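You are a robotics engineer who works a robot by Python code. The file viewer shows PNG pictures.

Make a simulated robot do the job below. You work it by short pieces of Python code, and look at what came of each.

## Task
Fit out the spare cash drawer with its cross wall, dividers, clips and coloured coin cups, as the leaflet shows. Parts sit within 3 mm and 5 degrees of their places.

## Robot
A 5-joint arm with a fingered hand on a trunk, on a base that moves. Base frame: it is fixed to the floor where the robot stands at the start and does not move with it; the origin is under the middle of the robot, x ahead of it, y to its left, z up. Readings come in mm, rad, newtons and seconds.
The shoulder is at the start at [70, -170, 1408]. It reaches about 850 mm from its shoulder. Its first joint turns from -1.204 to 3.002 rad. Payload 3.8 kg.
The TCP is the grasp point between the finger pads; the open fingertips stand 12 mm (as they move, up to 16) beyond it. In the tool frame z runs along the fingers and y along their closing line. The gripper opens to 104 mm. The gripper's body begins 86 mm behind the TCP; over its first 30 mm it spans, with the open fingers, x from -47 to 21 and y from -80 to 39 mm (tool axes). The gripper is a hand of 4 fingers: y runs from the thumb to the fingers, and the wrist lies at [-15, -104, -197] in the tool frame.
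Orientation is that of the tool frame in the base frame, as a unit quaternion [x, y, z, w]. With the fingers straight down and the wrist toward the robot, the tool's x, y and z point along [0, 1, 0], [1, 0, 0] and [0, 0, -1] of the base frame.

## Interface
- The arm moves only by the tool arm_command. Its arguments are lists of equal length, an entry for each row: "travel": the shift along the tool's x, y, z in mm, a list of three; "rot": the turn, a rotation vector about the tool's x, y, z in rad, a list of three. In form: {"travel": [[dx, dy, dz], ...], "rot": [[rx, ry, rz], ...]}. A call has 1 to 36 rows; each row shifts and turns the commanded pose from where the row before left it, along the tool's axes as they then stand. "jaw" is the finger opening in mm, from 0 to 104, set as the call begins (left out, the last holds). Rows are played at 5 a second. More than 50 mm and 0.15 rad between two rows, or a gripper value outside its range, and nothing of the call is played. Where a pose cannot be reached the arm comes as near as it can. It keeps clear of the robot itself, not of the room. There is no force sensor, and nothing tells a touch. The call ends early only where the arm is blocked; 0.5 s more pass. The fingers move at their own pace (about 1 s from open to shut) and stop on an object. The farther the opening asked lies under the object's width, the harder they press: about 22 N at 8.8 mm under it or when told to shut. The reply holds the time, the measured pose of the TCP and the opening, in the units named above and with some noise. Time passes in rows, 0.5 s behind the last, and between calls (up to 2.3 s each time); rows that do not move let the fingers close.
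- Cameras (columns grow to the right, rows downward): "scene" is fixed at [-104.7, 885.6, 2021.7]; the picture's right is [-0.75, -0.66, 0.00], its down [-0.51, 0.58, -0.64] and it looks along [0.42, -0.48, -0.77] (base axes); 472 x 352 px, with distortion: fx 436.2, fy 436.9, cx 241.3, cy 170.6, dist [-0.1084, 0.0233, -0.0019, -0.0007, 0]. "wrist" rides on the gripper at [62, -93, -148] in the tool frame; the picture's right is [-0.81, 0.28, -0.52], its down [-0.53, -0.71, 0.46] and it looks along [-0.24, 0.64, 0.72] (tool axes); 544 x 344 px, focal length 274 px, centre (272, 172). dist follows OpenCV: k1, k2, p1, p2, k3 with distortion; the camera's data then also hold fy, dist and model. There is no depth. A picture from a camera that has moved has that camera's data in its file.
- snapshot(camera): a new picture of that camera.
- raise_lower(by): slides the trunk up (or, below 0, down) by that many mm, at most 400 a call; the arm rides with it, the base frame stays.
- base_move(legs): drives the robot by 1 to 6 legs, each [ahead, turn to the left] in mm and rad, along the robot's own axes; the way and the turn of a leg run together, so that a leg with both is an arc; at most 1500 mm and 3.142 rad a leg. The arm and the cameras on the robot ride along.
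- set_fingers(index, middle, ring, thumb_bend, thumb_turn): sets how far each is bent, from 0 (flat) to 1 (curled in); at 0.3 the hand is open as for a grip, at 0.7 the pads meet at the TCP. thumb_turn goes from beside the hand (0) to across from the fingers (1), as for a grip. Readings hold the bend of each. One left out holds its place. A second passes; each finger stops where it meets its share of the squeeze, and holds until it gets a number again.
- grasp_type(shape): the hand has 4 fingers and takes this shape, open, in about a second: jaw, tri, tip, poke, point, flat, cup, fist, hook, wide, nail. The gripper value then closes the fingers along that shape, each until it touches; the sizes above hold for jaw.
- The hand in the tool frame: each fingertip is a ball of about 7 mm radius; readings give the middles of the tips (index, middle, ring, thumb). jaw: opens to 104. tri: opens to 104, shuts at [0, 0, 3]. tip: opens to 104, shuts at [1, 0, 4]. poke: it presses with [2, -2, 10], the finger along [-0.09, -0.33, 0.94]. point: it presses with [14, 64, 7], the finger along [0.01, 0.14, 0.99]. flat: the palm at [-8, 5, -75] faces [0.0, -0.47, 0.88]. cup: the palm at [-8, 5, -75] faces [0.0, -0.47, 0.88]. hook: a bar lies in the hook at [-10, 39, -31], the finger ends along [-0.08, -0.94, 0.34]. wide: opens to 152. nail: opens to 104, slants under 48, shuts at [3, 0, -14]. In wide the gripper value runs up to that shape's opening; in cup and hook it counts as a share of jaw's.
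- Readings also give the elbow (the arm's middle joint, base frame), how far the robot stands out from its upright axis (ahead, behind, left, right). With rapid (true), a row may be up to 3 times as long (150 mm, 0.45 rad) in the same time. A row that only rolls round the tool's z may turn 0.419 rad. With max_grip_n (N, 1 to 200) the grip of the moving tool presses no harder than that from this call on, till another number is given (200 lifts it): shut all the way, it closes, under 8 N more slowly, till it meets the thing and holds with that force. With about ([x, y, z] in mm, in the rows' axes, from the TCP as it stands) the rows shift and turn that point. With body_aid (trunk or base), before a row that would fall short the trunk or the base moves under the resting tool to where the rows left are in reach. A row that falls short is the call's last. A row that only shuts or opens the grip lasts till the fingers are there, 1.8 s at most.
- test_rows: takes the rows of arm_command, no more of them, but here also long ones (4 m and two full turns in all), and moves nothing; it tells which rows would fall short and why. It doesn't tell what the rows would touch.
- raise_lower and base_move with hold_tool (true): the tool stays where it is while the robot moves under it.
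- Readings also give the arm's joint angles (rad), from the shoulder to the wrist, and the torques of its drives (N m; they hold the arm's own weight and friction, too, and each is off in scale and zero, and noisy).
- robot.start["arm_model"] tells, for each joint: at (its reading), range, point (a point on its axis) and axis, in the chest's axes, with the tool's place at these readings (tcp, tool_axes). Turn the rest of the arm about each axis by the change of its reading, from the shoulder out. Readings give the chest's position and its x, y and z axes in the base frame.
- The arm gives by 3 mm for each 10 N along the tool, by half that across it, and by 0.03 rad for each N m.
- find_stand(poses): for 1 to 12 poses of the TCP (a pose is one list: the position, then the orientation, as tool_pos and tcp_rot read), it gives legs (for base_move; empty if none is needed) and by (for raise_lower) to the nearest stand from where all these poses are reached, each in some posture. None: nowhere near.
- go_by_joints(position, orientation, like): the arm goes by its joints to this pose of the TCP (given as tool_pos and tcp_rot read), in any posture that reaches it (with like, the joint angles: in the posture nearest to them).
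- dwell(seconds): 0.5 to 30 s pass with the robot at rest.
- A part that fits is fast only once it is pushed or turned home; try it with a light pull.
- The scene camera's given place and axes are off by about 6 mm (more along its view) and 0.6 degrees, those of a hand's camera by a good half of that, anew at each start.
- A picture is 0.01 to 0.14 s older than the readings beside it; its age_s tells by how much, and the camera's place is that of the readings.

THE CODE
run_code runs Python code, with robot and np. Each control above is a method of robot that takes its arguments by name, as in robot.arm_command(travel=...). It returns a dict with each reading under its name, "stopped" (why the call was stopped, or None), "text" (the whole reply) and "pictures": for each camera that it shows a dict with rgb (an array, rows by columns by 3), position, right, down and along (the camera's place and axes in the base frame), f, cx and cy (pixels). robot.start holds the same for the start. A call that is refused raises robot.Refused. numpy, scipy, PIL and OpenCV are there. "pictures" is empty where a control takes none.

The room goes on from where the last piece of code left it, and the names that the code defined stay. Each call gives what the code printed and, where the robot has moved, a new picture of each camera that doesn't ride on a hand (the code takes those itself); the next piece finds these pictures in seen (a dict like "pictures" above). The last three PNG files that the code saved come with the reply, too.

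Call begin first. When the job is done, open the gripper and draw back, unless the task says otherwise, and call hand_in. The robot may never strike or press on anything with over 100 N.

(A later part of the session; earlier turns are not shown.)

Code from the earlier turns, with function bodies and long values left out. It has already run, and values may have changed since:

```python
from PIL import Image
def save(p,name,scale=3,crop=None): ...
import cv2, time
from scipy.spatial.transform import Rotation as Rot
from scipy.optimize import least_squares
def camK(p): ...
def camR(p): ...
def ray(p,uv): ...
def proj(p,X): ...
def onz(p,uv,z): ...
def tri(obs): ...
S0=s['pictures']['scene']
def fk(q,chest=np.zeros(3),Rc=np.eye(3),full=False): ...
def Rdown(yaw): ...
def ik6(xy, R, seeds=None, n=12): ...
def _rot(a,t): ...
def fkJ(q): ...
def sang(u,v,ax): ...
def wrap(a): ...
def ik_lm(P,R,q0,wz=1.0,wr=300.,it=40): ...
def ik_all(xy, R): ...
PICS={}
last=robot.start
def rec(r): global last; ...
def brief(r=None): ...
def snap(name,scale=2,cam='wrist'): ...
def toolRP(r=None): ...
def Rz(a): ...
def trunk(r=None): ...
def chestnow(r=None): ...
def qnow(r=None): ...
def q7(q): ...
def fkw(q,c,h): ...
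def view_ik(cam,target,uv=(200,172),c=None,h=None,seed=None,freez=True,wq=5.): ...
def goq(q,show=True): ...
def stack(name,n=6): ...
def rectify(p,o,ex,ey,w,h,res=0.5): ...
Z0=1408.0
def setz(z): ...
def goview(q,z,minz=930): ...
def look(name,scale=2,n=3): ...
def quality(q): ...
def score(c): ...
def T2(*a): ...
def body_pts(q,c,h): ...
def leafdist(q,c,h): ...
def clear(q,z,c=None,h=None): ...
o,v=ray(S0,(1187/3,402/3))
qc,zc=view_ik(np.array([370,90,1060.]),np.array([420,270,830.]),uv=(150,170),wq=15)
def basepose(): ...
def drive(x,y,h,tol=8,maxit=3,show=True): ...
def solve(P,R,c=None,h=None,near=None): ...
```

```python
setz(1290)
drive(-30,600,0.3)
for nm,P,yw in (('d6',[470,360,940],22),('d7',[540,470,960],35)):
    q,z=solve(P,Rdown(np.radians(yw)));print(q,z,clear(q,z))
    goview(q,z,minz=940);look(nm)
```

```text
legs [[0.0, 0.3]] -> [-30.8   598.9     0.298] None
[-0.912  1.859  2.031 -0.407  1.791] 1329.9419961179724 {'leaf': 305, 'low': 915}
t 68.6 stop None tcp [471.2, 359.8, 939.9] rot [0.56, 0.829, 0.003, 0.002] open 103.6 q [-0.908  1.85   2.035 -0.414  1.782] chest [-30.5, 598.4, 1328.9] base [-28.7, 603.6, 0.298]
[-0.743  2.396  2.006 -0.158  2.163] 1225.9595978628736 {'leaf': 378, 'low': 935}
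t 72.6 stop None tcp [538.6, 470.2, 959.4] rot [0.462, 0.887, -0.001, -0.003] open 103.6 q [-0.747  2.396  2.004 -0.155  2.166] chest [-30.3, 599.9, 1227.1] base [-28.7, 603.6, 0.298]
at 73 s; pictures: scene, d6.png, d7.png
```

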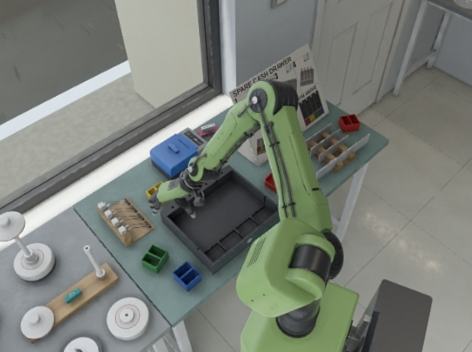

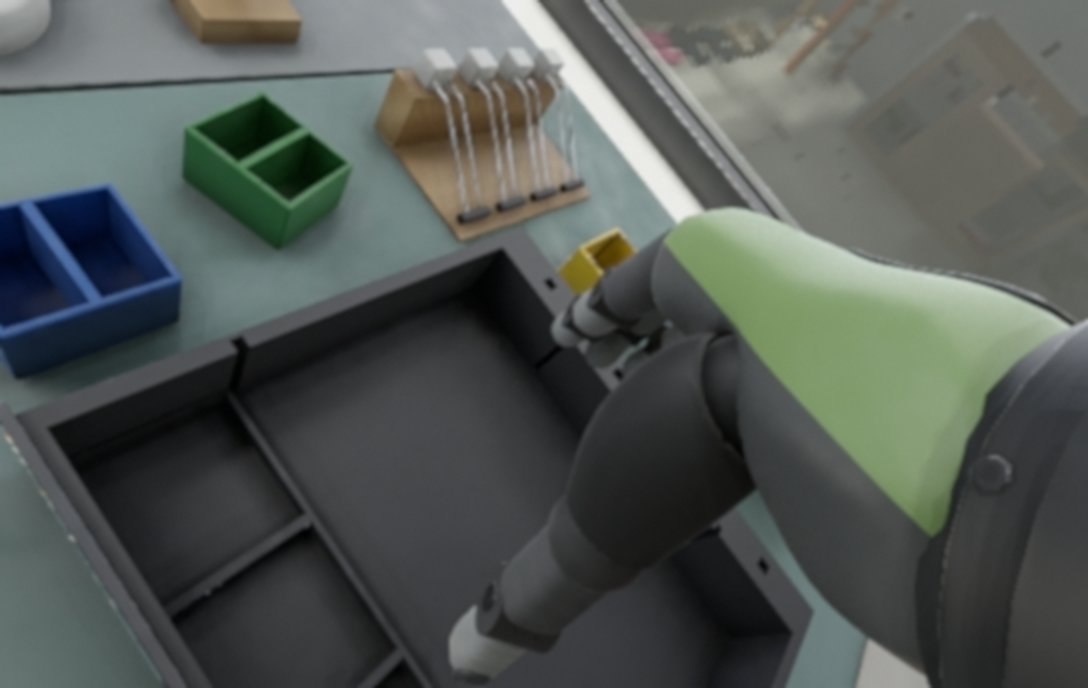

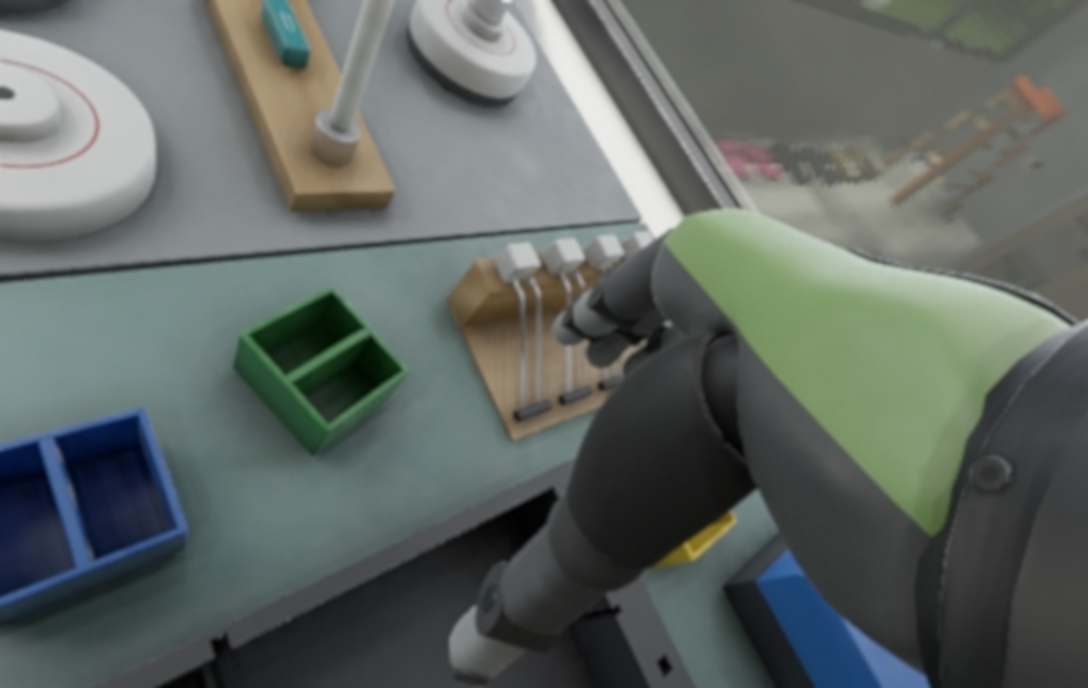

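```python
cps=[];crs=[]
for k,p in PICS.items():
    R,P=toolRP(p['state']);cps.append(R.T@(p['position']-P));crs.append(Rot.from_matrix(camR(p)@R))
cps=np.array(cps);crm=Rot.concatenate(crs).mean()
print(cps.mean(0),cps.std(0),crm.as_matrix(),np.array([(c*crm.inv()).as_rotvec() for c in crs]).std(0))
CP=cps.mean(0);CR=crm.as_matrix()
E=[]
for k,p in PICS.items():
    st=p['state'];c,h=chestnow(st);c[2]=Z0+trunk(st);P,R,_=fkw(qnow(st),c,h);R2,P2=toolRP(st)
    E.append(np.r_[Rz(h).T@(P2-P),1000*Rz(h).T@Rot.from_matrix(R2@R.T).as_rotvec()]);print(k,E[-1].round(1),(p['position']-(P2+R2@CP)).round(1))
```

```text
[  62.384  -92.479 -148.595] [0.709 0.796 0.945] [[-0.81   0.275 -0.518]
 [-0.533 -0.713  0.455]
 [-0.244  0.645  0.724]] [0.002 0.002 0.001]
w0 [ 0.1 -1.4  0.3  0.9  1.1 -0.7] [-0.1 -0.3 -1.6]
w1 [ 1.   1.4 -0.4  2.9  0.7 -1.2] [ 0.8 -0.7  0.2]
w2 [ 0.2  1.5 -0.4  4.5  0.1  0.2] [ 1.2 -0.3  0.3]
w3 [-0.3 -1.7  0.1  2.5  0.7 -0.5] [-0.1  0.8 -0.8]
w4 [-0.  -1.2 -1.2  2.5  0.7 -0.5] [-0.7  0.   1.2]
r1 [ 1.4 -0.2 -1.2  0.  -0.7 -0.1] [-0.2 -0.2  0.3]
r2 [ 0.5  0.5 -0.7  0.6  1.2 -0.7] [-0.9 -1.3 -0.6]
r3 [-0.4 -0.8 -1.2  0.3  2.  -2.2] [0.8 1.6 0.3]
o1 [ 0.3  0.1 -0.2  1.3  3.4  0.7] [-0.8 -0.3 -0.7]
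o2 [ 0.5 -1.8 -0.2  0.4  2.1 -1. ] [ 0.4 -0.8 -0.6]
o3 [-0.7  0.7 -0.   0.4  0.   1. ] [1.3 0.3 0. ]
d1 [-0.8 -1.2 -0.4  1.3  0.3 -0.3] [-1.   0.5  0.5]
d2 [ 0.2 -0.7  0.5  0.7 -2.4 -0.6] [-0.6 -0.2  0.9]
d3 [-0.2  0.4  1.1  0.7  2.6  1.6] [ 0.7  0.5 -1.3]
o4 [ 0.7  2.1 -0.9  1.6  0.6 -0. ] [-1.1 -0.4  0.2]
d4 [ 2.1 -0.4  0.   0.  -0.4  1. ] [-1.4 -0.6  2.1]
d5 [-1.1 -0.7 -1.4  0.1 -1.6 -0.2] [-0.3  0.8  0.8]
d6 [ 1.5  0.6 -0.4  3.5 -2.2  1.2] [ 0.4  1.1 -1.4]
d7 [-1.4 -0.5  0.4  1.5  3.3  0.2] [ 1.3  0.4 -0.1]
at 73 s; pictures: none, as the robot has not moved
```

```python
def fused(p):
    st=p['state'];R1,P1=toolRP(st)
    R2=camR(p).T@CR;P2=p['position0']-R2@CP if 'position0' in p else p['position']-R2@CP
    c,h=chestnow(st);c[2]=Z0+trunk(st);P3,R3,_=fkw(qnow(st),c,h);P3=P3+[0,0,-0.3]
    R=Rot.from_matrix(np.array([R1,R2,R3])).mean(weights=[1,1,0.4]).as_matrix()
    return R,(P1+P2+0.5*P3)/2.5
def gray(p): return cv2.cvtColor(p['rgb'],cv2.COLOR_RGB2GRAY).astype(np.float32)
# hand mask (open jaw)
HM=np.zeros((344,544),np.uint8)
cv2.fillPoly(HM,[np.array([(545,310),(600,260),(660,220),(730,198),(860,240),(1088,300),(1088,688),(905,688),(760,510),(650,590),(560,660),(490,688),(440,688),(440,620),(480,560),(550,500),(575,400)],np.int32)//2],1)
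def blob(p,uv,r=6):
    g=gray(p);u,v=uv
    for it in range(3):
        x0,y0=int(round(u)),int(round(v));w=g[y0-r:y0+r+1,x0-r:x0+r+1]
        if w.shape!=(2*r+1,2*r+1):return None
        bg=np.median(w);m=np.clip(bg-w-0.3*(bg-w.min()),0,None)
        n,lab=cv2.connectedComponents((m>0).astype(np.uint8));k=lab[np.unravel_index(np.argmax(m*np.exp(-((np.mgrid[-r:r+1,-r:r+1]**2).sum(0))/(r*r))),m.shape)]
        m=m*(lab==k);yy,xx=np.mgrid[-r:r+1,-r:r+1];u=x0+(m*xx).sum()/m.sum();v=y0+(m*yy).sum()/m.sum()
    return np.array([u,v])
H={0:dict(d1=(501,526),d2=(392,553),d4=(541,260),d5=(568,402),d6=(763,566),o1=(410,265),o2=(618,654),o3=(527,428)),
1:dict(d1=(496,410),d2=(418,397),d4=(444,188),d5=(481,317),o1=(388,208),o3=(516,359),o4=(461,513)),
2:dict(d1=(493,321),d2=(438,285),d4=(336,108),d5=(391,229),o1=(368,156),o3=(507,301),o4=(416,459)),
3:dict(d1=(489,250),d2=(452,202),d4=(217,20),d5=(298,137),d6=(550,283),d7=(663,665),o3=(499,249),o4=(371,405),d3=(594,261))}
TR=[]
for i,d in H.items():
    t=[(k,blob(PICS[k],np.array(uv)/2-0.25,5 if k[0]=='d' else 3)) for k,uv in d.items()];TR.append(t)
    X,e=tri([(PICS[k],uv) for k,uv in t]);print(X,np.array(e).round(1).tolist())
sift=cv2.SIFT_create(contrastThreshold=0.015)
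FE={}
for k,p in PICS.items():
    g=cv2.cvtColor(p['rgb'],cv2.COLOR_RGB2GRAY);kp,de=sift.detectAndCompute(g,(1-HM).astype(np.uint8));FE[k]=(np.array([q.pt for q in kp])-0.25,de,np.array([q.size for q in kp]))
ks=list(PICS);M=[]
bf=cv2.BFMatcher()
for i,a in enumerate(ks):
    for b in ks[i+1:]:
        for m,n in bf.knnMatch(FE[a][1],FE[b][1],k=2):
            if m.distance<0.75*n.distance and FE[a][2][m.queryIdx]<7 and FE[b][2][m.trainIdx]<7:
                X,e=tri([(PICS[a],FE[a][0][m.queryIdx]),(PICS[b],FE[b][0][m.trainIdx])])
                if np.abs(e).max()<2.5 and 200<X[0]<950 and 780<X[2]<1100 and -450<X[1]<1000: M.append(((a,m.queryIdx),(b,m.trainIdx)))
par={}
def fnd(x):
    while par.setdefault(x,x)!=x:x=par[x]
    return x
for a,b in M:par[fnd(a)]=fnd(b)
G={}
for x in list(par):G.setdefault(fnd(x),[]).append(x)
T3=[[(k,FE[k][0][i]) for k,i in g] for g in G.values() if len(set(k for k,_ in g))==len(g) and len(g)>=3]
print(len(M),len(T3),{k:sum(any(o[0]==k for o in t) for t in T3) for k in ks})
```

```text
[603.468 201.6   856.914] [[-0.5, 0.6], [0.3, 2.3], [-0.1, -0.8], [1.5, -1.2], [0.7, -1.3], [-0.9, 0.2], [-0.9, -0.8], [-0.8, 0.2]]
[609.459 272.719 857.437] [[-0.6, 0.3], [-0.2, 1.5], [0.2, -0.7], [1.6, -0.9], [-1.1, -0.1], [-0.7, 0.0], [0.1, -0.9]]
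[616.235 343.919 857.279] [[-0.6, 0.2], [-0.1, 1.3], [0.4, -0.6], [2.0, -0.7], [-1.1, -0.2], [-0.7, -0.0], [0.1, -0.9]]
[599.842 393.029 881.088] [[-0.4, -5.3], [-6.4, -8.3], [10.8, 1.3], [8.1, 5.4], [14.1, 10.3], [-19.7, -38.1], [-3.1, -1.3], [5.5, 7.8], [1.0, -5.6]]
3342 428 {'w0': 126, 'w1': 138, 'w2': 188, 'w3': 204, 'w4': 206, 'r1': 126, 'r2': 134, 'r3': 198, 'o1': 77, 'o2': 12, 'o3': 47, 'd1': 35, 'd2': 22, 'd3': 22, 'o4': 33, 'd4': 34, 'd5': 21, 'd6': 14, 'd7': 7}
at 73 s; pictures: none, as the robot has not moved
```

```python
from scipy.sparse import lil_matrix
TR[2].append([o for o in TR[3] if o[0]=='d7'][0]);TR[3]=[o for o in TR[3] if o[0]!='d7']
FU={k:fused(PICS[k]) for k in ks}
tracks=TR+T3
X0=np.array([tri([(PICS[k],uv) for k,uv in t])[0] for t in tracks])
oi=np.array([ks.index(k) for t in tracks for k,_ in t]);oj=np.array([j for j,t in enumerate(tracks) for _ in t]);ouv=np.array([uv for t in tracks for _,uv in t])
ow=np.where(oj<4,1/0.15,1/0.3)
FR=np.array([FU[k][0] for k in ks]);FP=np.array([FU[k][1] for k in ks]);nk=len(ks)
def cams(x):
    cp=CP+x[:3];cr=Rot.from_rotvec(x[3:6]/1000).as_matrix()@CR
    d=x[10:10+6*nk].reshape(-1,6)
    R=Rot.from_rotvec(d[:,3:]/1000).as_matrix()@FR
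    C=FP+d[:,:3]+R@cp
    return C,cr@R.transpose(0,2,1),cp,cr
def res(x,sint):
    C,Rc,_,_=cams(x);X=x[10+6*nk:].reshape(-1,3)
    Xc=np.einsum('nij,nj->ni',Rc[oi],X[oj]-C[oi]);xy=Xc[:,:2]/Xc[:,2:]
    xy=xy*(1+x[9]/100*(xy**2).sum(1,keepdims=True))
    e=(xy*(273.5+x[6])+[271.5+x[7],171.5+x[8]]-ouv)*ow[:,None]
    e=e/np.sqrt(np.sqrt(1+(e**2).sum(1,keepdims=True)/2))
    d=x[10:10+6*nk].reshape(-1,6)
    return np.r_[e.ravel(),x[:3]/3,x[3:6]/6,x[6:10]/sint,(d/[.45,.45,.45,1.1,1.1,1.1]).ravel()]
n=10+6*nk+3*len(tracks);S=lil_matrix((2*len(oi)+10+6*nk,n),dtype=int)
for m,(i,j) in enumerate(zip(oi,oj)):
    S[2*m:2*m+2,:10]=1;S[2*m:2*m+2,10+6*i:16+6*i]=1;S[2*m:2*m+2,10+6*nk+3*j:13+6*nk+3*j]=1
for m in range(10+6*nk):S[2*len(oi)+m,m]=1
for sint in (np.array([2,2,2,2.]),np.array([.01,.01,.01,.01])):
    o=least_squares(res,np.r_[np.zeros(10+6*nk),X0.ravel()],jac_sparsity=S,args=(sint,),x_scale='jac',max_nfev=60,tr_options=dict(atol=1e-10,btol=1e-10))
    cov=np.linalg.inv((o.jac.T@o.jac).toarray())
    print(o.cost,o.x[:10],np.sqrt(np.diag(cov))[:10]);print(o.x[10+6*nk:].reshape(-1,3)[:4]);print(o.x[10:10+6*nk].reshape(-1,6).std(0),np.median(np.abs(o.fun[:2*len(oi)])))
```

```text
4318.603145230198 [ 0.415  0.316 -1.643 -7.909  5.545  2.517 -0.051  0.553 -0.201 -0.315] [0.479 0.497 0.958 1.033 0.995 0.542 0.387 0.326 0.297 0.077]
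[[602.062 204.519 858.68 ]
 [608.145 275.729 858.832]
 [614.284 346.984 858.889]
 [620.416 418.198 859.04 ]]
[0.316 0.216 0.325 0.639 0.626 0.6  ] 0.26987300102182676
4325.771823329567 [ 0.497  0.04  -1.277 -6.995  7.073  2.598  0.     0.    -0.    -0.004] [0.378 0.399 0.837 0.837 0.683 0.542 0.01  0.01  0.01  0.01 ]
[[602.073 204.337 858.267]
 [608.188 275.561 858.384]
 [614.368 346.847 858.388]
 [620.508 417.986 858.522]]
[0.321 0.223 0.319 0.583 0.575 0.561] 0.2716893446737926
at 73 s; pictures: none, as the robot has not moved
```

```python
C_,Rc_,CPc,CRc=cams(o.x);XB=o.x[10+6*nk:].reshape(-1,3)
def setcam(p,C,Rc):
    p.setdefault('position0',p['position']);p.setdefault('axes0',(p['right'],p['down'],p['along']))
    p['position']=C;p['right'],p['down'],p['along']=Rc;p['cx']=271.5;p['cy']=171.5
for i,k in enumerate(ks):
    PICS[k]['tool']=FU[k];setcam(PICS[k],C_[i],Rc_[i])
def look(name,scale=2,n=4):
    rec(robot.dwell(seconds=0.6))
    ps=[robot.snapshot(camera='wrist')['pictures']['wrist'] for i in range(n)]
    p=ps[-1];p['rgb']=np.mean([x['rgb'] for x in ps],0).round().astype(np.uint8);p['state']={k:v for k,v in last.items() if k not in('pictures','text')};PICS[name]=p
    R,P=fused(p);p['tool']=(R,P);setcam(p,P+R@CPc,CRc@R.T)
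    if scale: save(p,name+'.png',scale)
    return p
hs=XB[:4];dv=hs[3]-hs[0];DYAW=np.arctan2(dv[1],dv[0])-np.pi/2;DO=hs.mean(0);DO[2]=0;print(DO,np.degrees(DYAW))
def D2W(X): return np.array(X,float)@Rz(DYAW).T+DO
def W2D(X): return (np.array(X,float)-DO)@Rz(DYAW)
from PIL import ImageDraw
def topview(p,z,x0,x1,y0,y1,res=0.25,frame=None,gain=1.,grid=10,label=None):
    # picture: up = +x, right = -y
    O,yw=frame if frame else (DO,DYAW);Z=Rz(yw)
    o=Z@np.array([x1,y1,0])+np.r_[O[:2],z]
    im=rectify(p,o,-Z[:,1],-Z[:,0],y1-y0,x1-x0,res)
    im=Image.fromarray(np.clip(im*gain,0,255).astype(np.uint8));d=ImageDraw.Draw(im)
    if grid:
        for x in np.arange(np.ceil(x0/grid)*grid,x1,grid):
            for y in np.arange(np.ceil(y0/grid)*grid,y1,grid):
                u,v=(y1-y)/res,(x1-x)/res;d.ellipse([u-1,v-1,u+1,v+1],fill=(255,255,0))
            d.text((2,(x1-x)/res-5),'%d'%x,fill=(0,255,255))
        for y in np.arange(np.ceil(y0/grid)*grid,y1,grid*(2 if grid/res<30 else 1)): d.text(((y1-y)/res-8,2),'%d'%y,fill=(0,255,255))
    if label:d.text((30,16),label,fill=(255,0,255))
    return im
def tile(ims,name,cols=2):
    w=max(i.width for i in ims);h=max(i.height for i in ims);rows=-(-len(ims)//cols)
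    T=Image.new('RGB',(w*cols,h*rows))
    for i,m in enumerate(ims):T.paste(m,((i%cols)*w,(i//cols)*h))
    T.save(name)
topview(PICS['d3'],858.4,-275,25,-165,165,0.27,gain=1.8).save('t1.png')
topview(PICS['d6'],858.4,-275,25,-165,165,0.27,gain=1.8).save('t2.png')
topview(PICS['d4'],858.4,-275,25,-165,165,0.27,gain=1.8).save('t3.png')
```

```text
[611.284 311.183   0.   ] -4.931826407243812
at 73 s; pictures: t1.png, t2.png, t3.png
```

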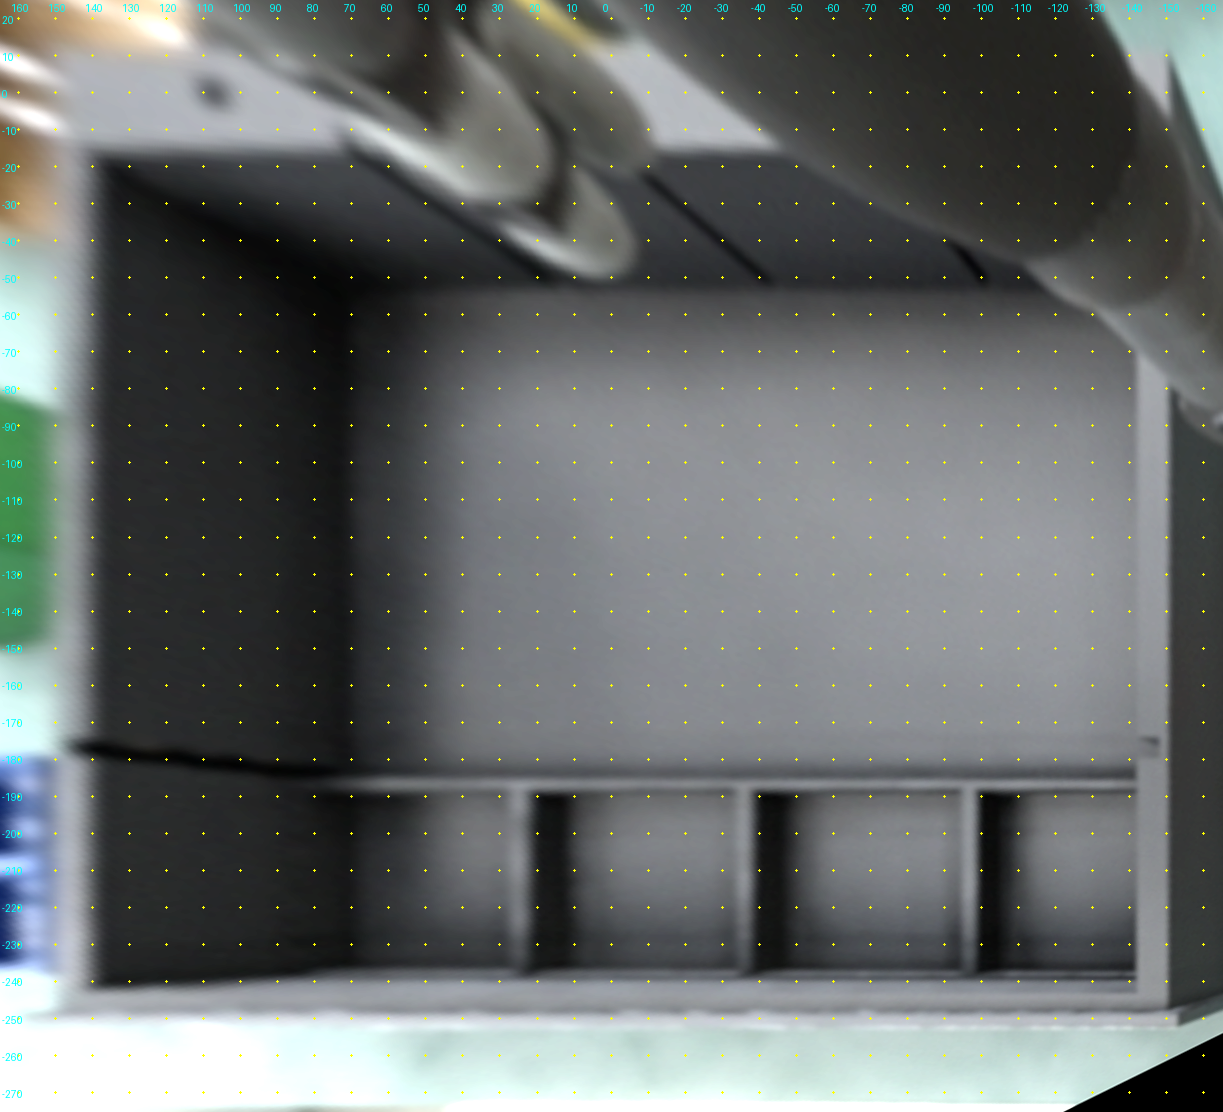

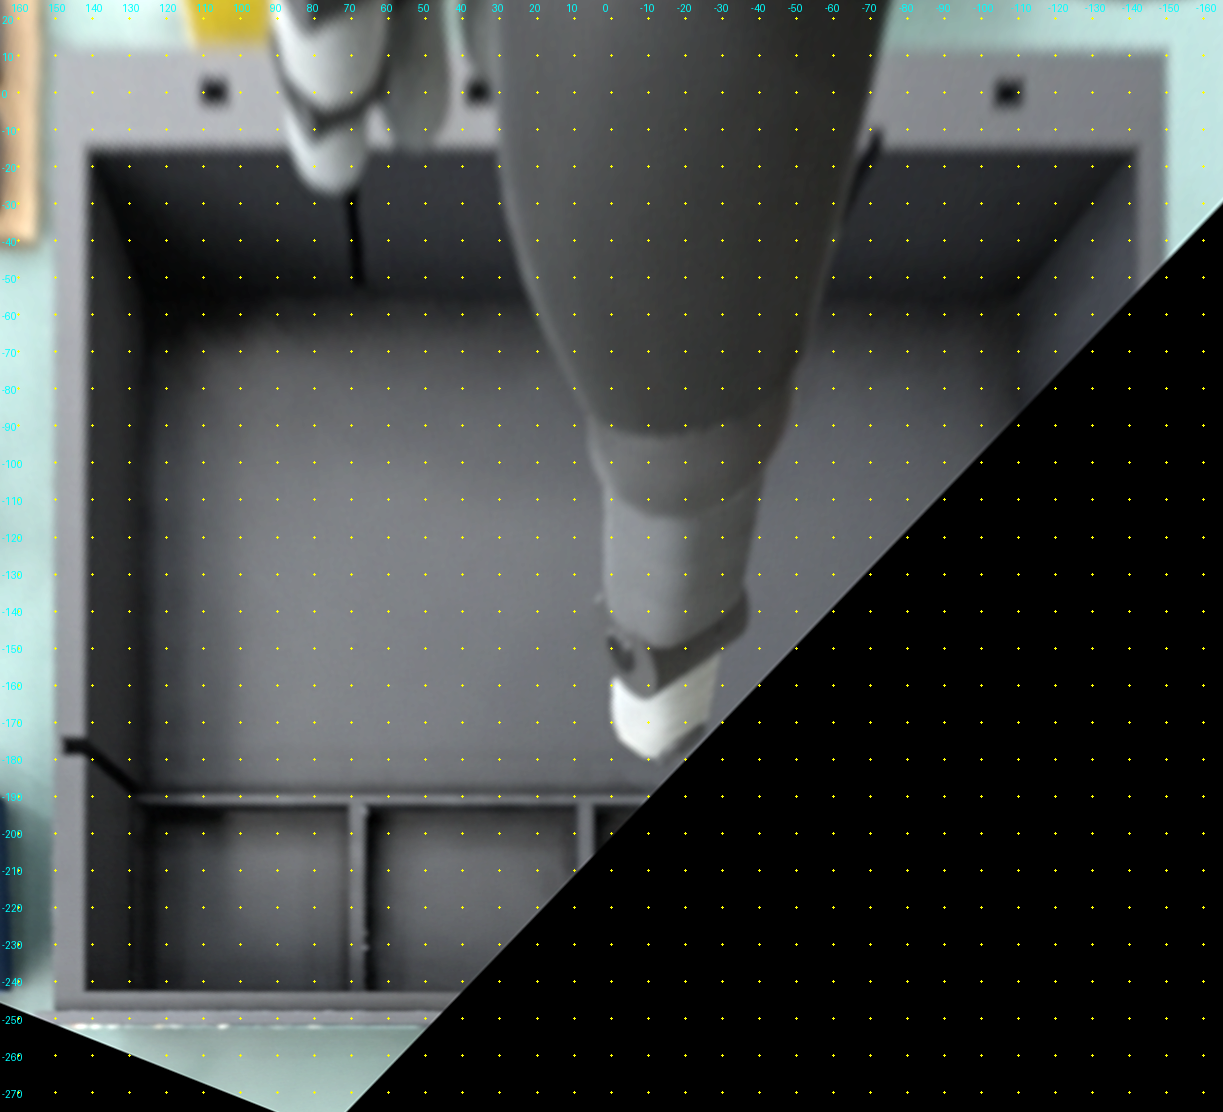

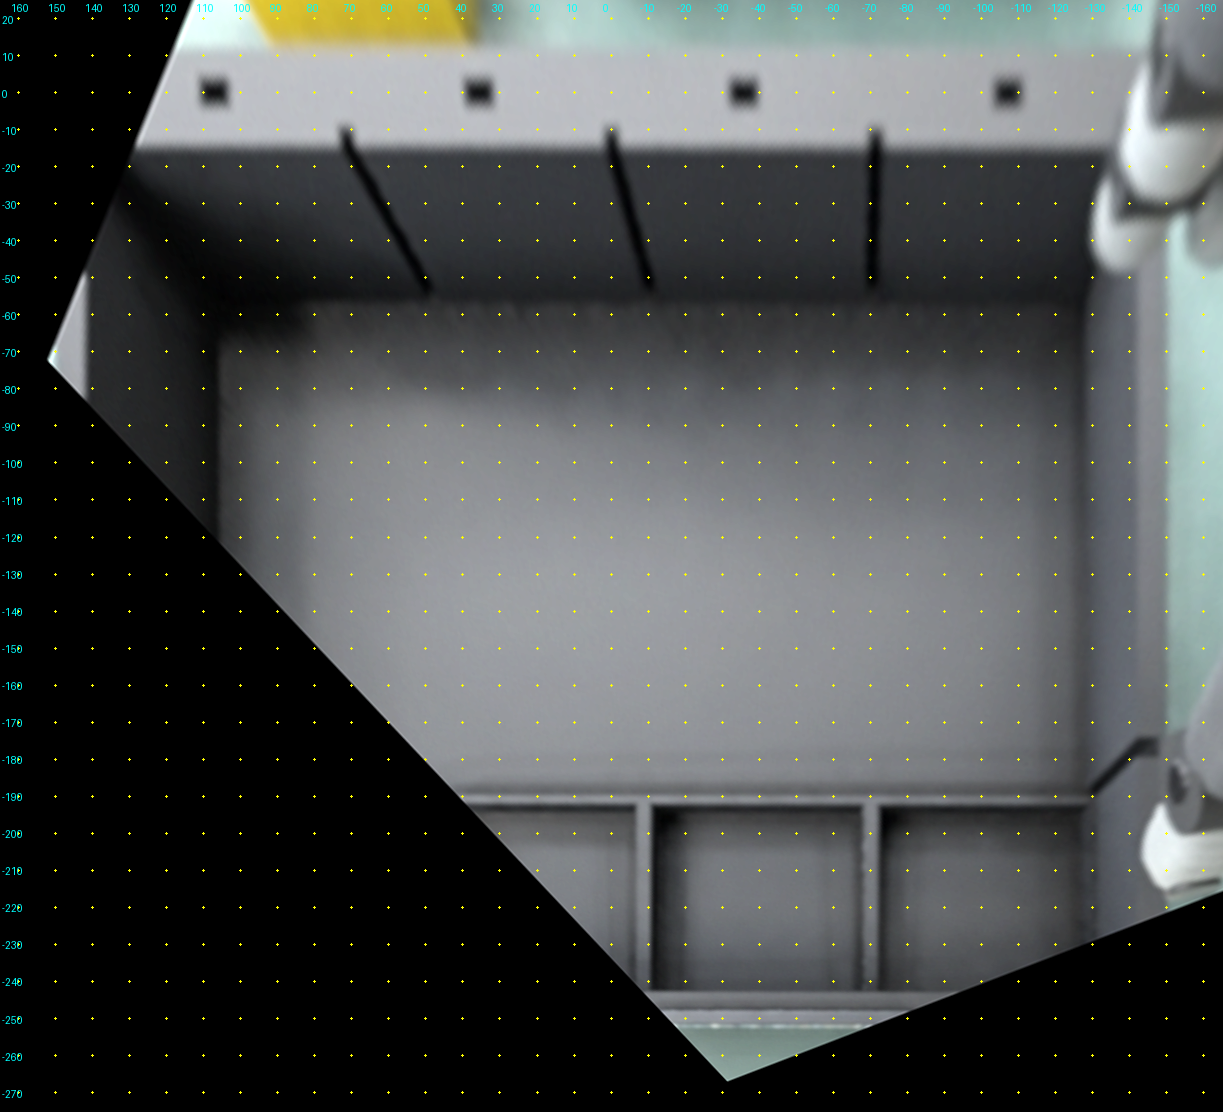

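```python
zt=858.4
ims=[topview(PICS[k],zt,-190,-163,130,157,0.07,gain=1.8,grid=5,label=k) for k in('d6','d7','o4')]+[topview(PICS[k],zt,-190,-163,-157,-130,0.07,gain=1.8,grid=5,label=k) for k in('d1','d3','d4')]
tile(ims,'t1.png',3)
ims=[topview(PICS[k],zt,-22,8,y-15,y+15,0.08,gain=1.5,grid=5,label=k) for k,y in(('d2',-71.5),('d4',-71.5),('d5',0),('d2',-107),('d4',-36),('d5',-36))]
tile(ims,'t2.png',3)
```

```text
at 73 s; pictures: t1.png, t2.png
```

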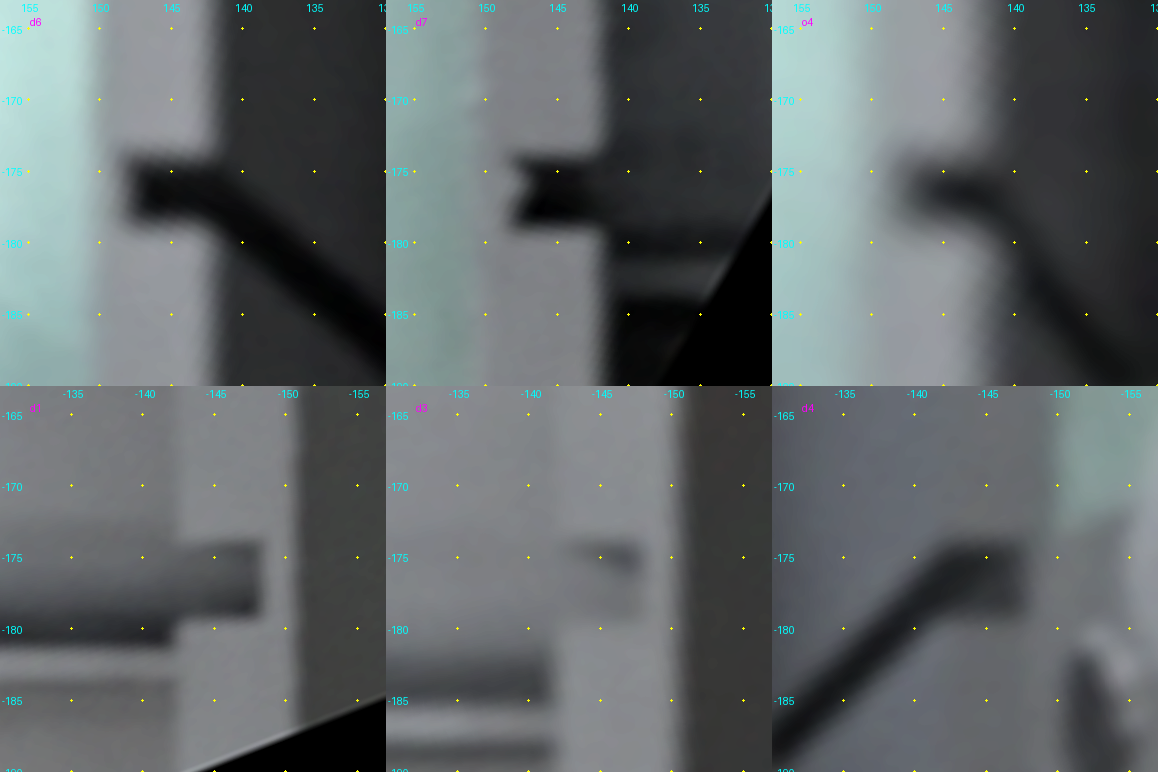

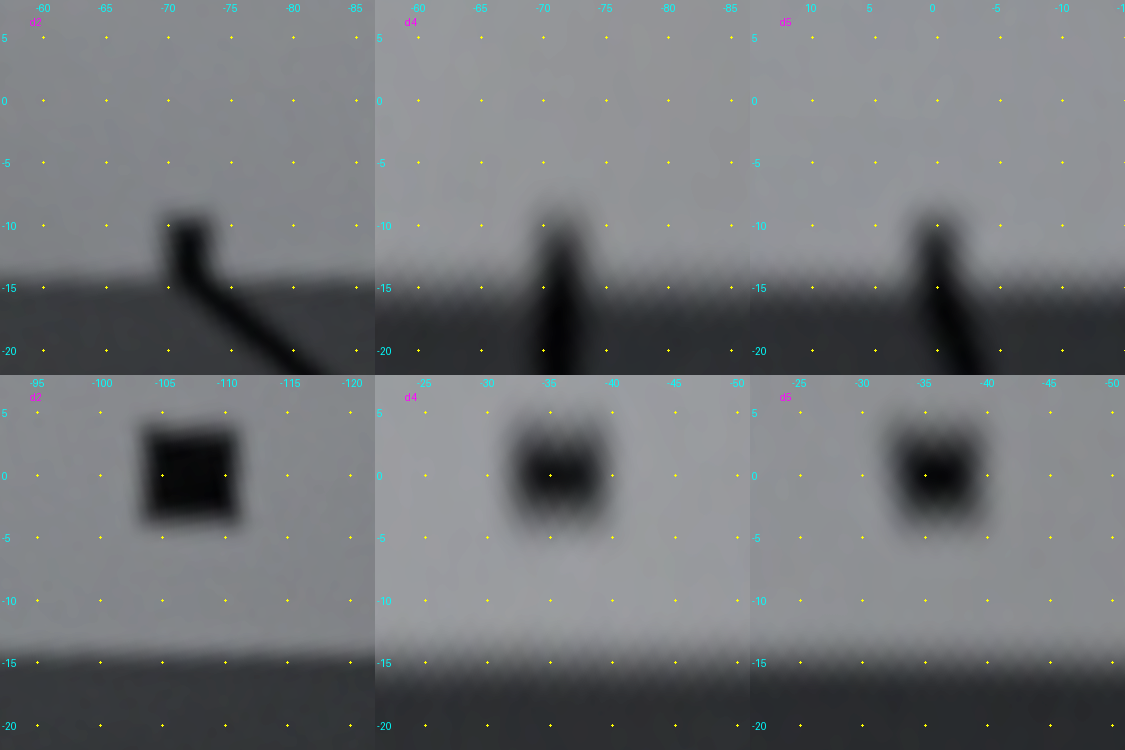

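```python
T2('r1',(126,163),'r2',(140,181),'w4',(5,630),'r3',(140,361))
T2('r1',(216,135),'r2',(220,155),'w4',(113,560),'r3',(196,327))
T2('r1',(291,112),'r2',(283,134),'w4',(196,505),'w2',(193,664),'r3',(246,299))
T2('r1',(360,430),'r2',(408,416),'r3',(327,520))
T2('r1',(429,376),'r2',(455,366),'w1',(60,497),'w0',(42,453),'r3',(369,476))
T2('r1',(487,331),'r2',(494,324),'w1',(127,436),'w0',(121,391),'r3',(404,437))
T2('r1',(366,635),'r2',(452,598),'r3',(351,655))
RO=np.array([335,-170,0.]);RY=np.radians(-7.5)
for i,k in enumerate(('r1','r2','r3')):
    topview(PICS[k],853,-40,160,-165,165,0.25,frame=(RO,RY),label=k).save('t%d.png'%(i+1))
```

```text
[396.4 -95.1 855.5] [(0.1, 0.3), (0.6, 0.3), (-0.8, 0.4), (-0.1, -0.5)]
[ 438.3 -100.2  854.8] [(-0.3, 0.1), (0.1, 0.3), (-0.5, -0.5), (0.4, 0.1)]
[ 480.7 -105.3  853.9] [(-0.3, -0.1), (0.5, 0.5), (-0.1, -0.5), (-0.1, 0.1), (-0.0, 0.1)]
[ 374.7 -254.6  855.6] [(0.0, -0.5), (-0.3, -0.1), (0.2, 0.4)]
[ 418.3 -260.2  850.9] [(0.6, 0.1), (-0.0, 0.7), (0.5, -1.6), (-1.7, 0.9), (0.1, 0.2)]
[ 460.3 -264.9  851.7] [(-0.0, -0.3), (0.0, 0.6), (0.3, -0.0), (-0.7, -0.4), (0.2, 0.1)]
[ 316.8 -312.5  855.2] [(0.3, 0.2), (0.2, 0.2), (-0.4, -0.3)]
at 73 s; pictures: t1.png, t2.png, t3.png
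```

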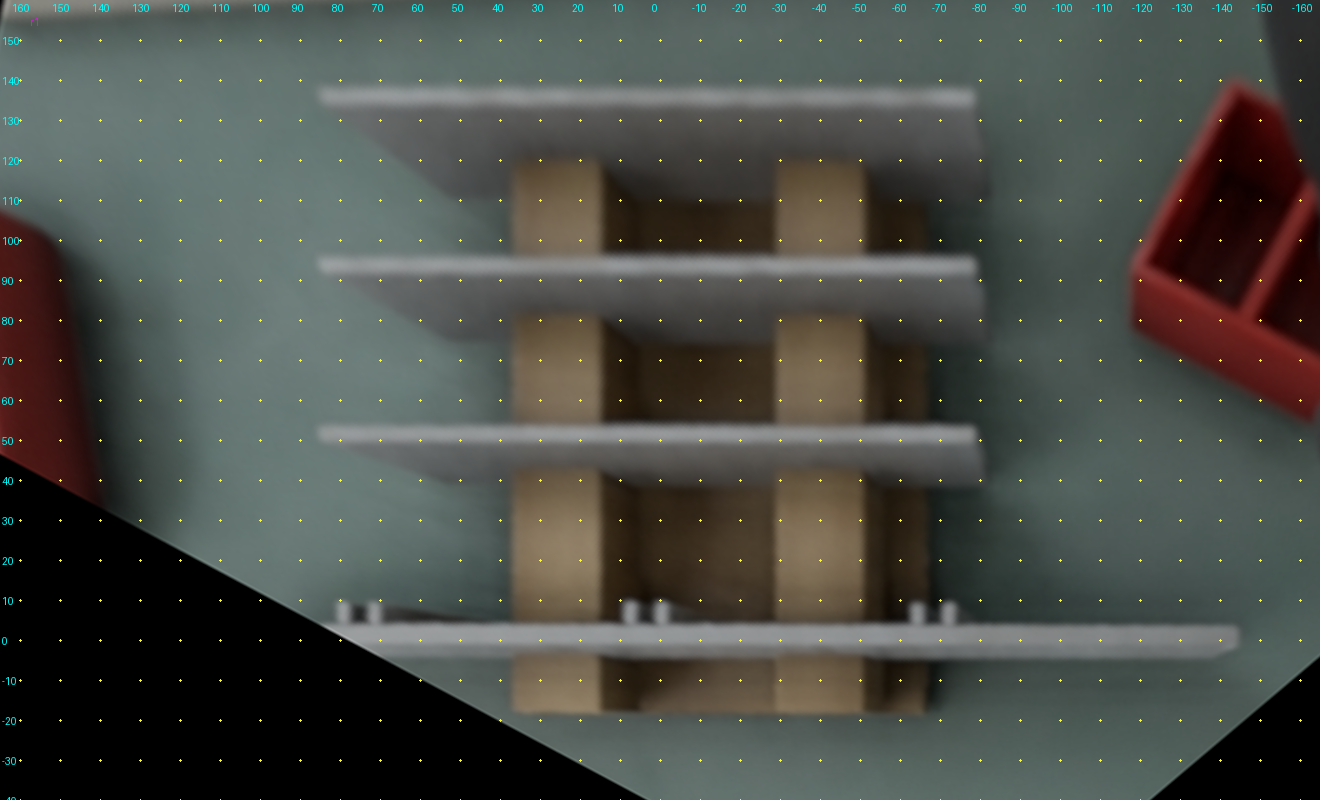

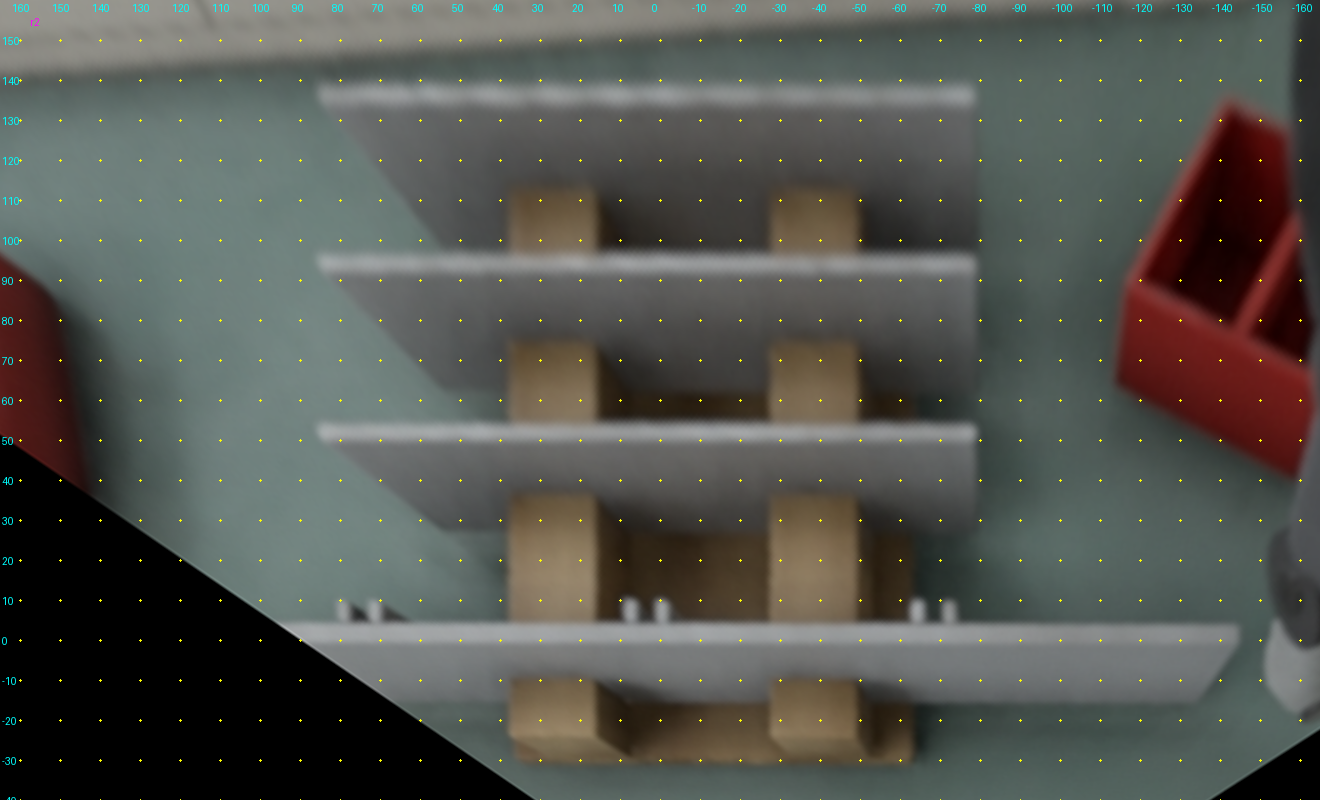

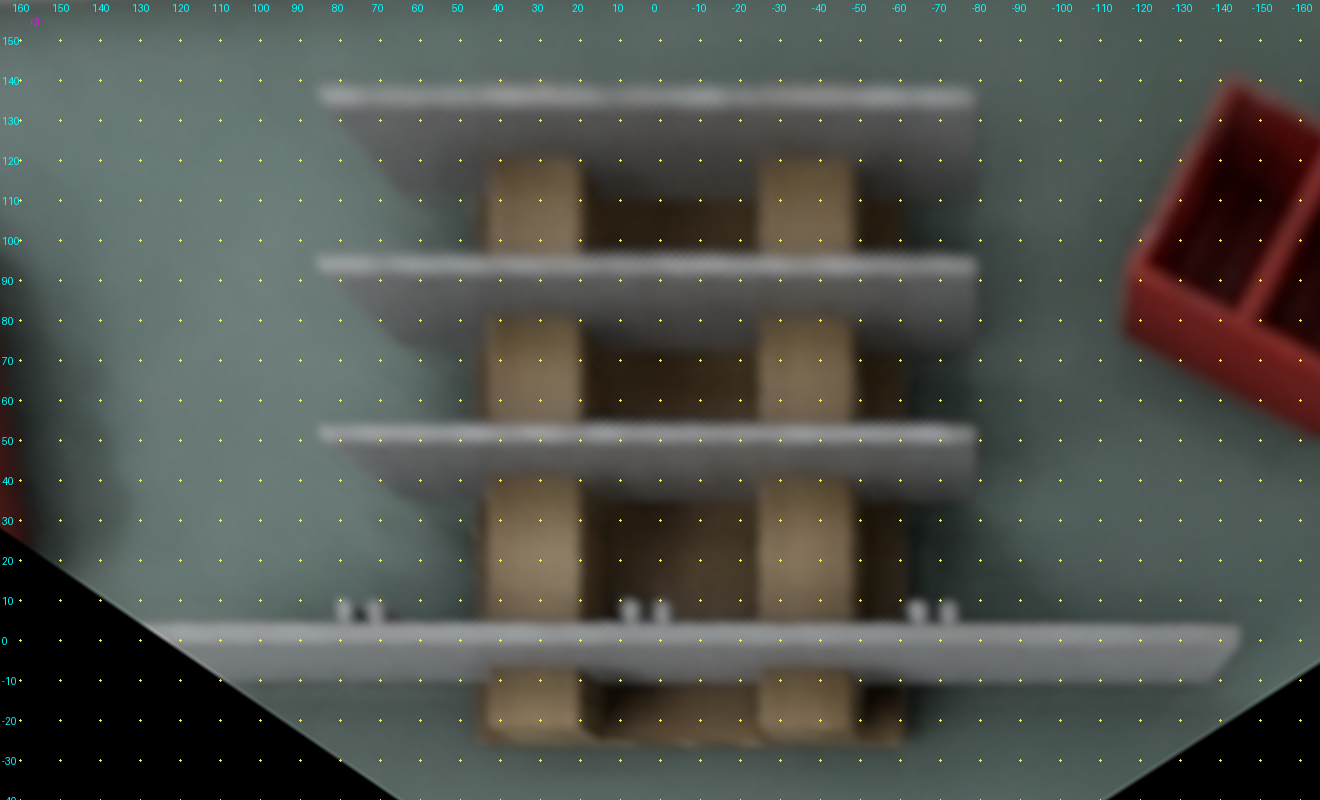

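```python
q,z=solve([470,360,950],Rdown(np.radians(22)));goview(q,z,minz=940)
def jaw(o,n=1,**kw):
    r=rec(robot.arm_command(travel=[[0,0,0]]*n,rot=[[0,0,0]]*n,jaw=o,**kw));print('jaw',o,'->',r['opening'],r['bend'],r['fingertips'],r['stopped']);return r
r=rec(robot.grasp_type(shape='tri'));print(r['bend'],r['fingertips'])
jaw(40);look('h1')
jaw(20);jaw(0);look('h2')
r=rec(robot.grasp_type(shape='jaw'));print(r['bend'],r['fingertips'])
jaw(40);jaw(20);jaw(0);look('h3')
r=rec(robot.grasp_type(shape='tip'));print(r['bend'],r['fingertips'])
jaw(40);jaw(0);look('h4',0)
r=rec(robot.grasp_type(shape='tri'));brief()
```

```text
t 77.6 stop None tcp [469.1, 359.0, 949.7] rot [0.56, 0.828, 0.0, -0.001] open 103.6 q [-0.913  1.854  2.03  -0.407  1.787] chest [-30.2, 599.3, 1340.3] base [-28.7, 603.6, 0.298]
[0.31, 0.3, 0.93, 0.3, 0.97] [[8.1, 57.6, 2.9], [-9.6, 59.1, 3.9], [-24.9, -7.1, -52.4], [0.5, -58.5, 2.2]]
jaw 40 -> 39.3 [0.55, 0.55, 0.95, 0.55, 1.0] [[8.3, 27.3, 3.4], [-9.0, 27.2, 4.3], [-24.9, -7.3, -56.0], [-0.1, -27.6, 2.4]] None
jaw 20 -> 20.8 [0.64, 0.64, 0.95, 0.62, 1.0] [[7.9, 15.9, 3.4], [-9.0, 15.7, 2.7], [-24.9, -7.3, -56.0], [1.0, -13.9, 2.3]] None
jaw 0 -> 0.0 [0.71, 0.72, 0.97, 0.7, 1.0] [[9.8, -1.5, 3.4], [-8.9, 1.8, 3.4], [-24.9, -7.5, -57.6], [-0.5, -4.2, 2.0]] None
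[0.32, 0.32, 0.36, 0.32, 0.97] [[6.0, 57.5, 3.0], [-10.1, 56.0, 5.3], [-27.9, 49.7, 1.1], [0.1, -57.0, 1.8]]
jaw 40 -> 39.1 [0.55, 0.55, 0.55, 0.54, 1.0] [[5.9, 25.9, 4.6], [-10.6, 26.1, 3.6], [-28.1, 28.1, 0.7], [-0.1, -28.5, 2.7]] None
jaw 20 -> 20.3 [0.63, 0.62, 0.62, 0.62, 1.0] [[5.9, 17.6, 4.3], [-11.2, 16.3, 3.5], [-27.6, 18.2, 0.0], [0.2, -18.1, 2.9]] None
jaw 0 -> 0.0 [0.71, 0.71, 0.71, 0.71, 1.0] [[5.5, 3.2, 4.8], [-11.6, 1.4, 3.5], [-28.2, 4.1, 0.3], [0.1, -4.9, 1.5]] None
[0.31, 0.91, 0.94, 0.34, 0.99] [[1.3, 56.6, 3.3], [-9.3, -4.7, -44.0], [-25.4, -7.6, -53.7], [-0.8, -50.4, 4.3]]
jaw 40 -> 39.4 [0.55, 0.93, 0.95, 0.55, 1.0] [[0.3, 26.3, 3.3], [-9.4, -3.8, -47.1], [-25.0, -6.7, -54.6], [-0.5, -28.2, 3.2]] None
jaw 0 -> 0.0 [0.7, 0.94, 0.96, 0.7, 1.0] [[2.7, 2.4, 4.0], [-9.4, -4.3, -49.7], [-25.1, -6.6, -57.1], [0.1, -6.6, 3.1]] None
t 97.0 stop None tcp [469.3, 358.9, 949.7] rot [0.56, 0.828, 0.0, -0.001] open 95.9 q [-0.913  1.854  2.03  -0.405  1.789] chest [-30.2, 599.5, 1340.3] base [-28.7, 603.6, 0.298]
at 97 s; pictures: scene, h1.png, h2.png, h3.png
```

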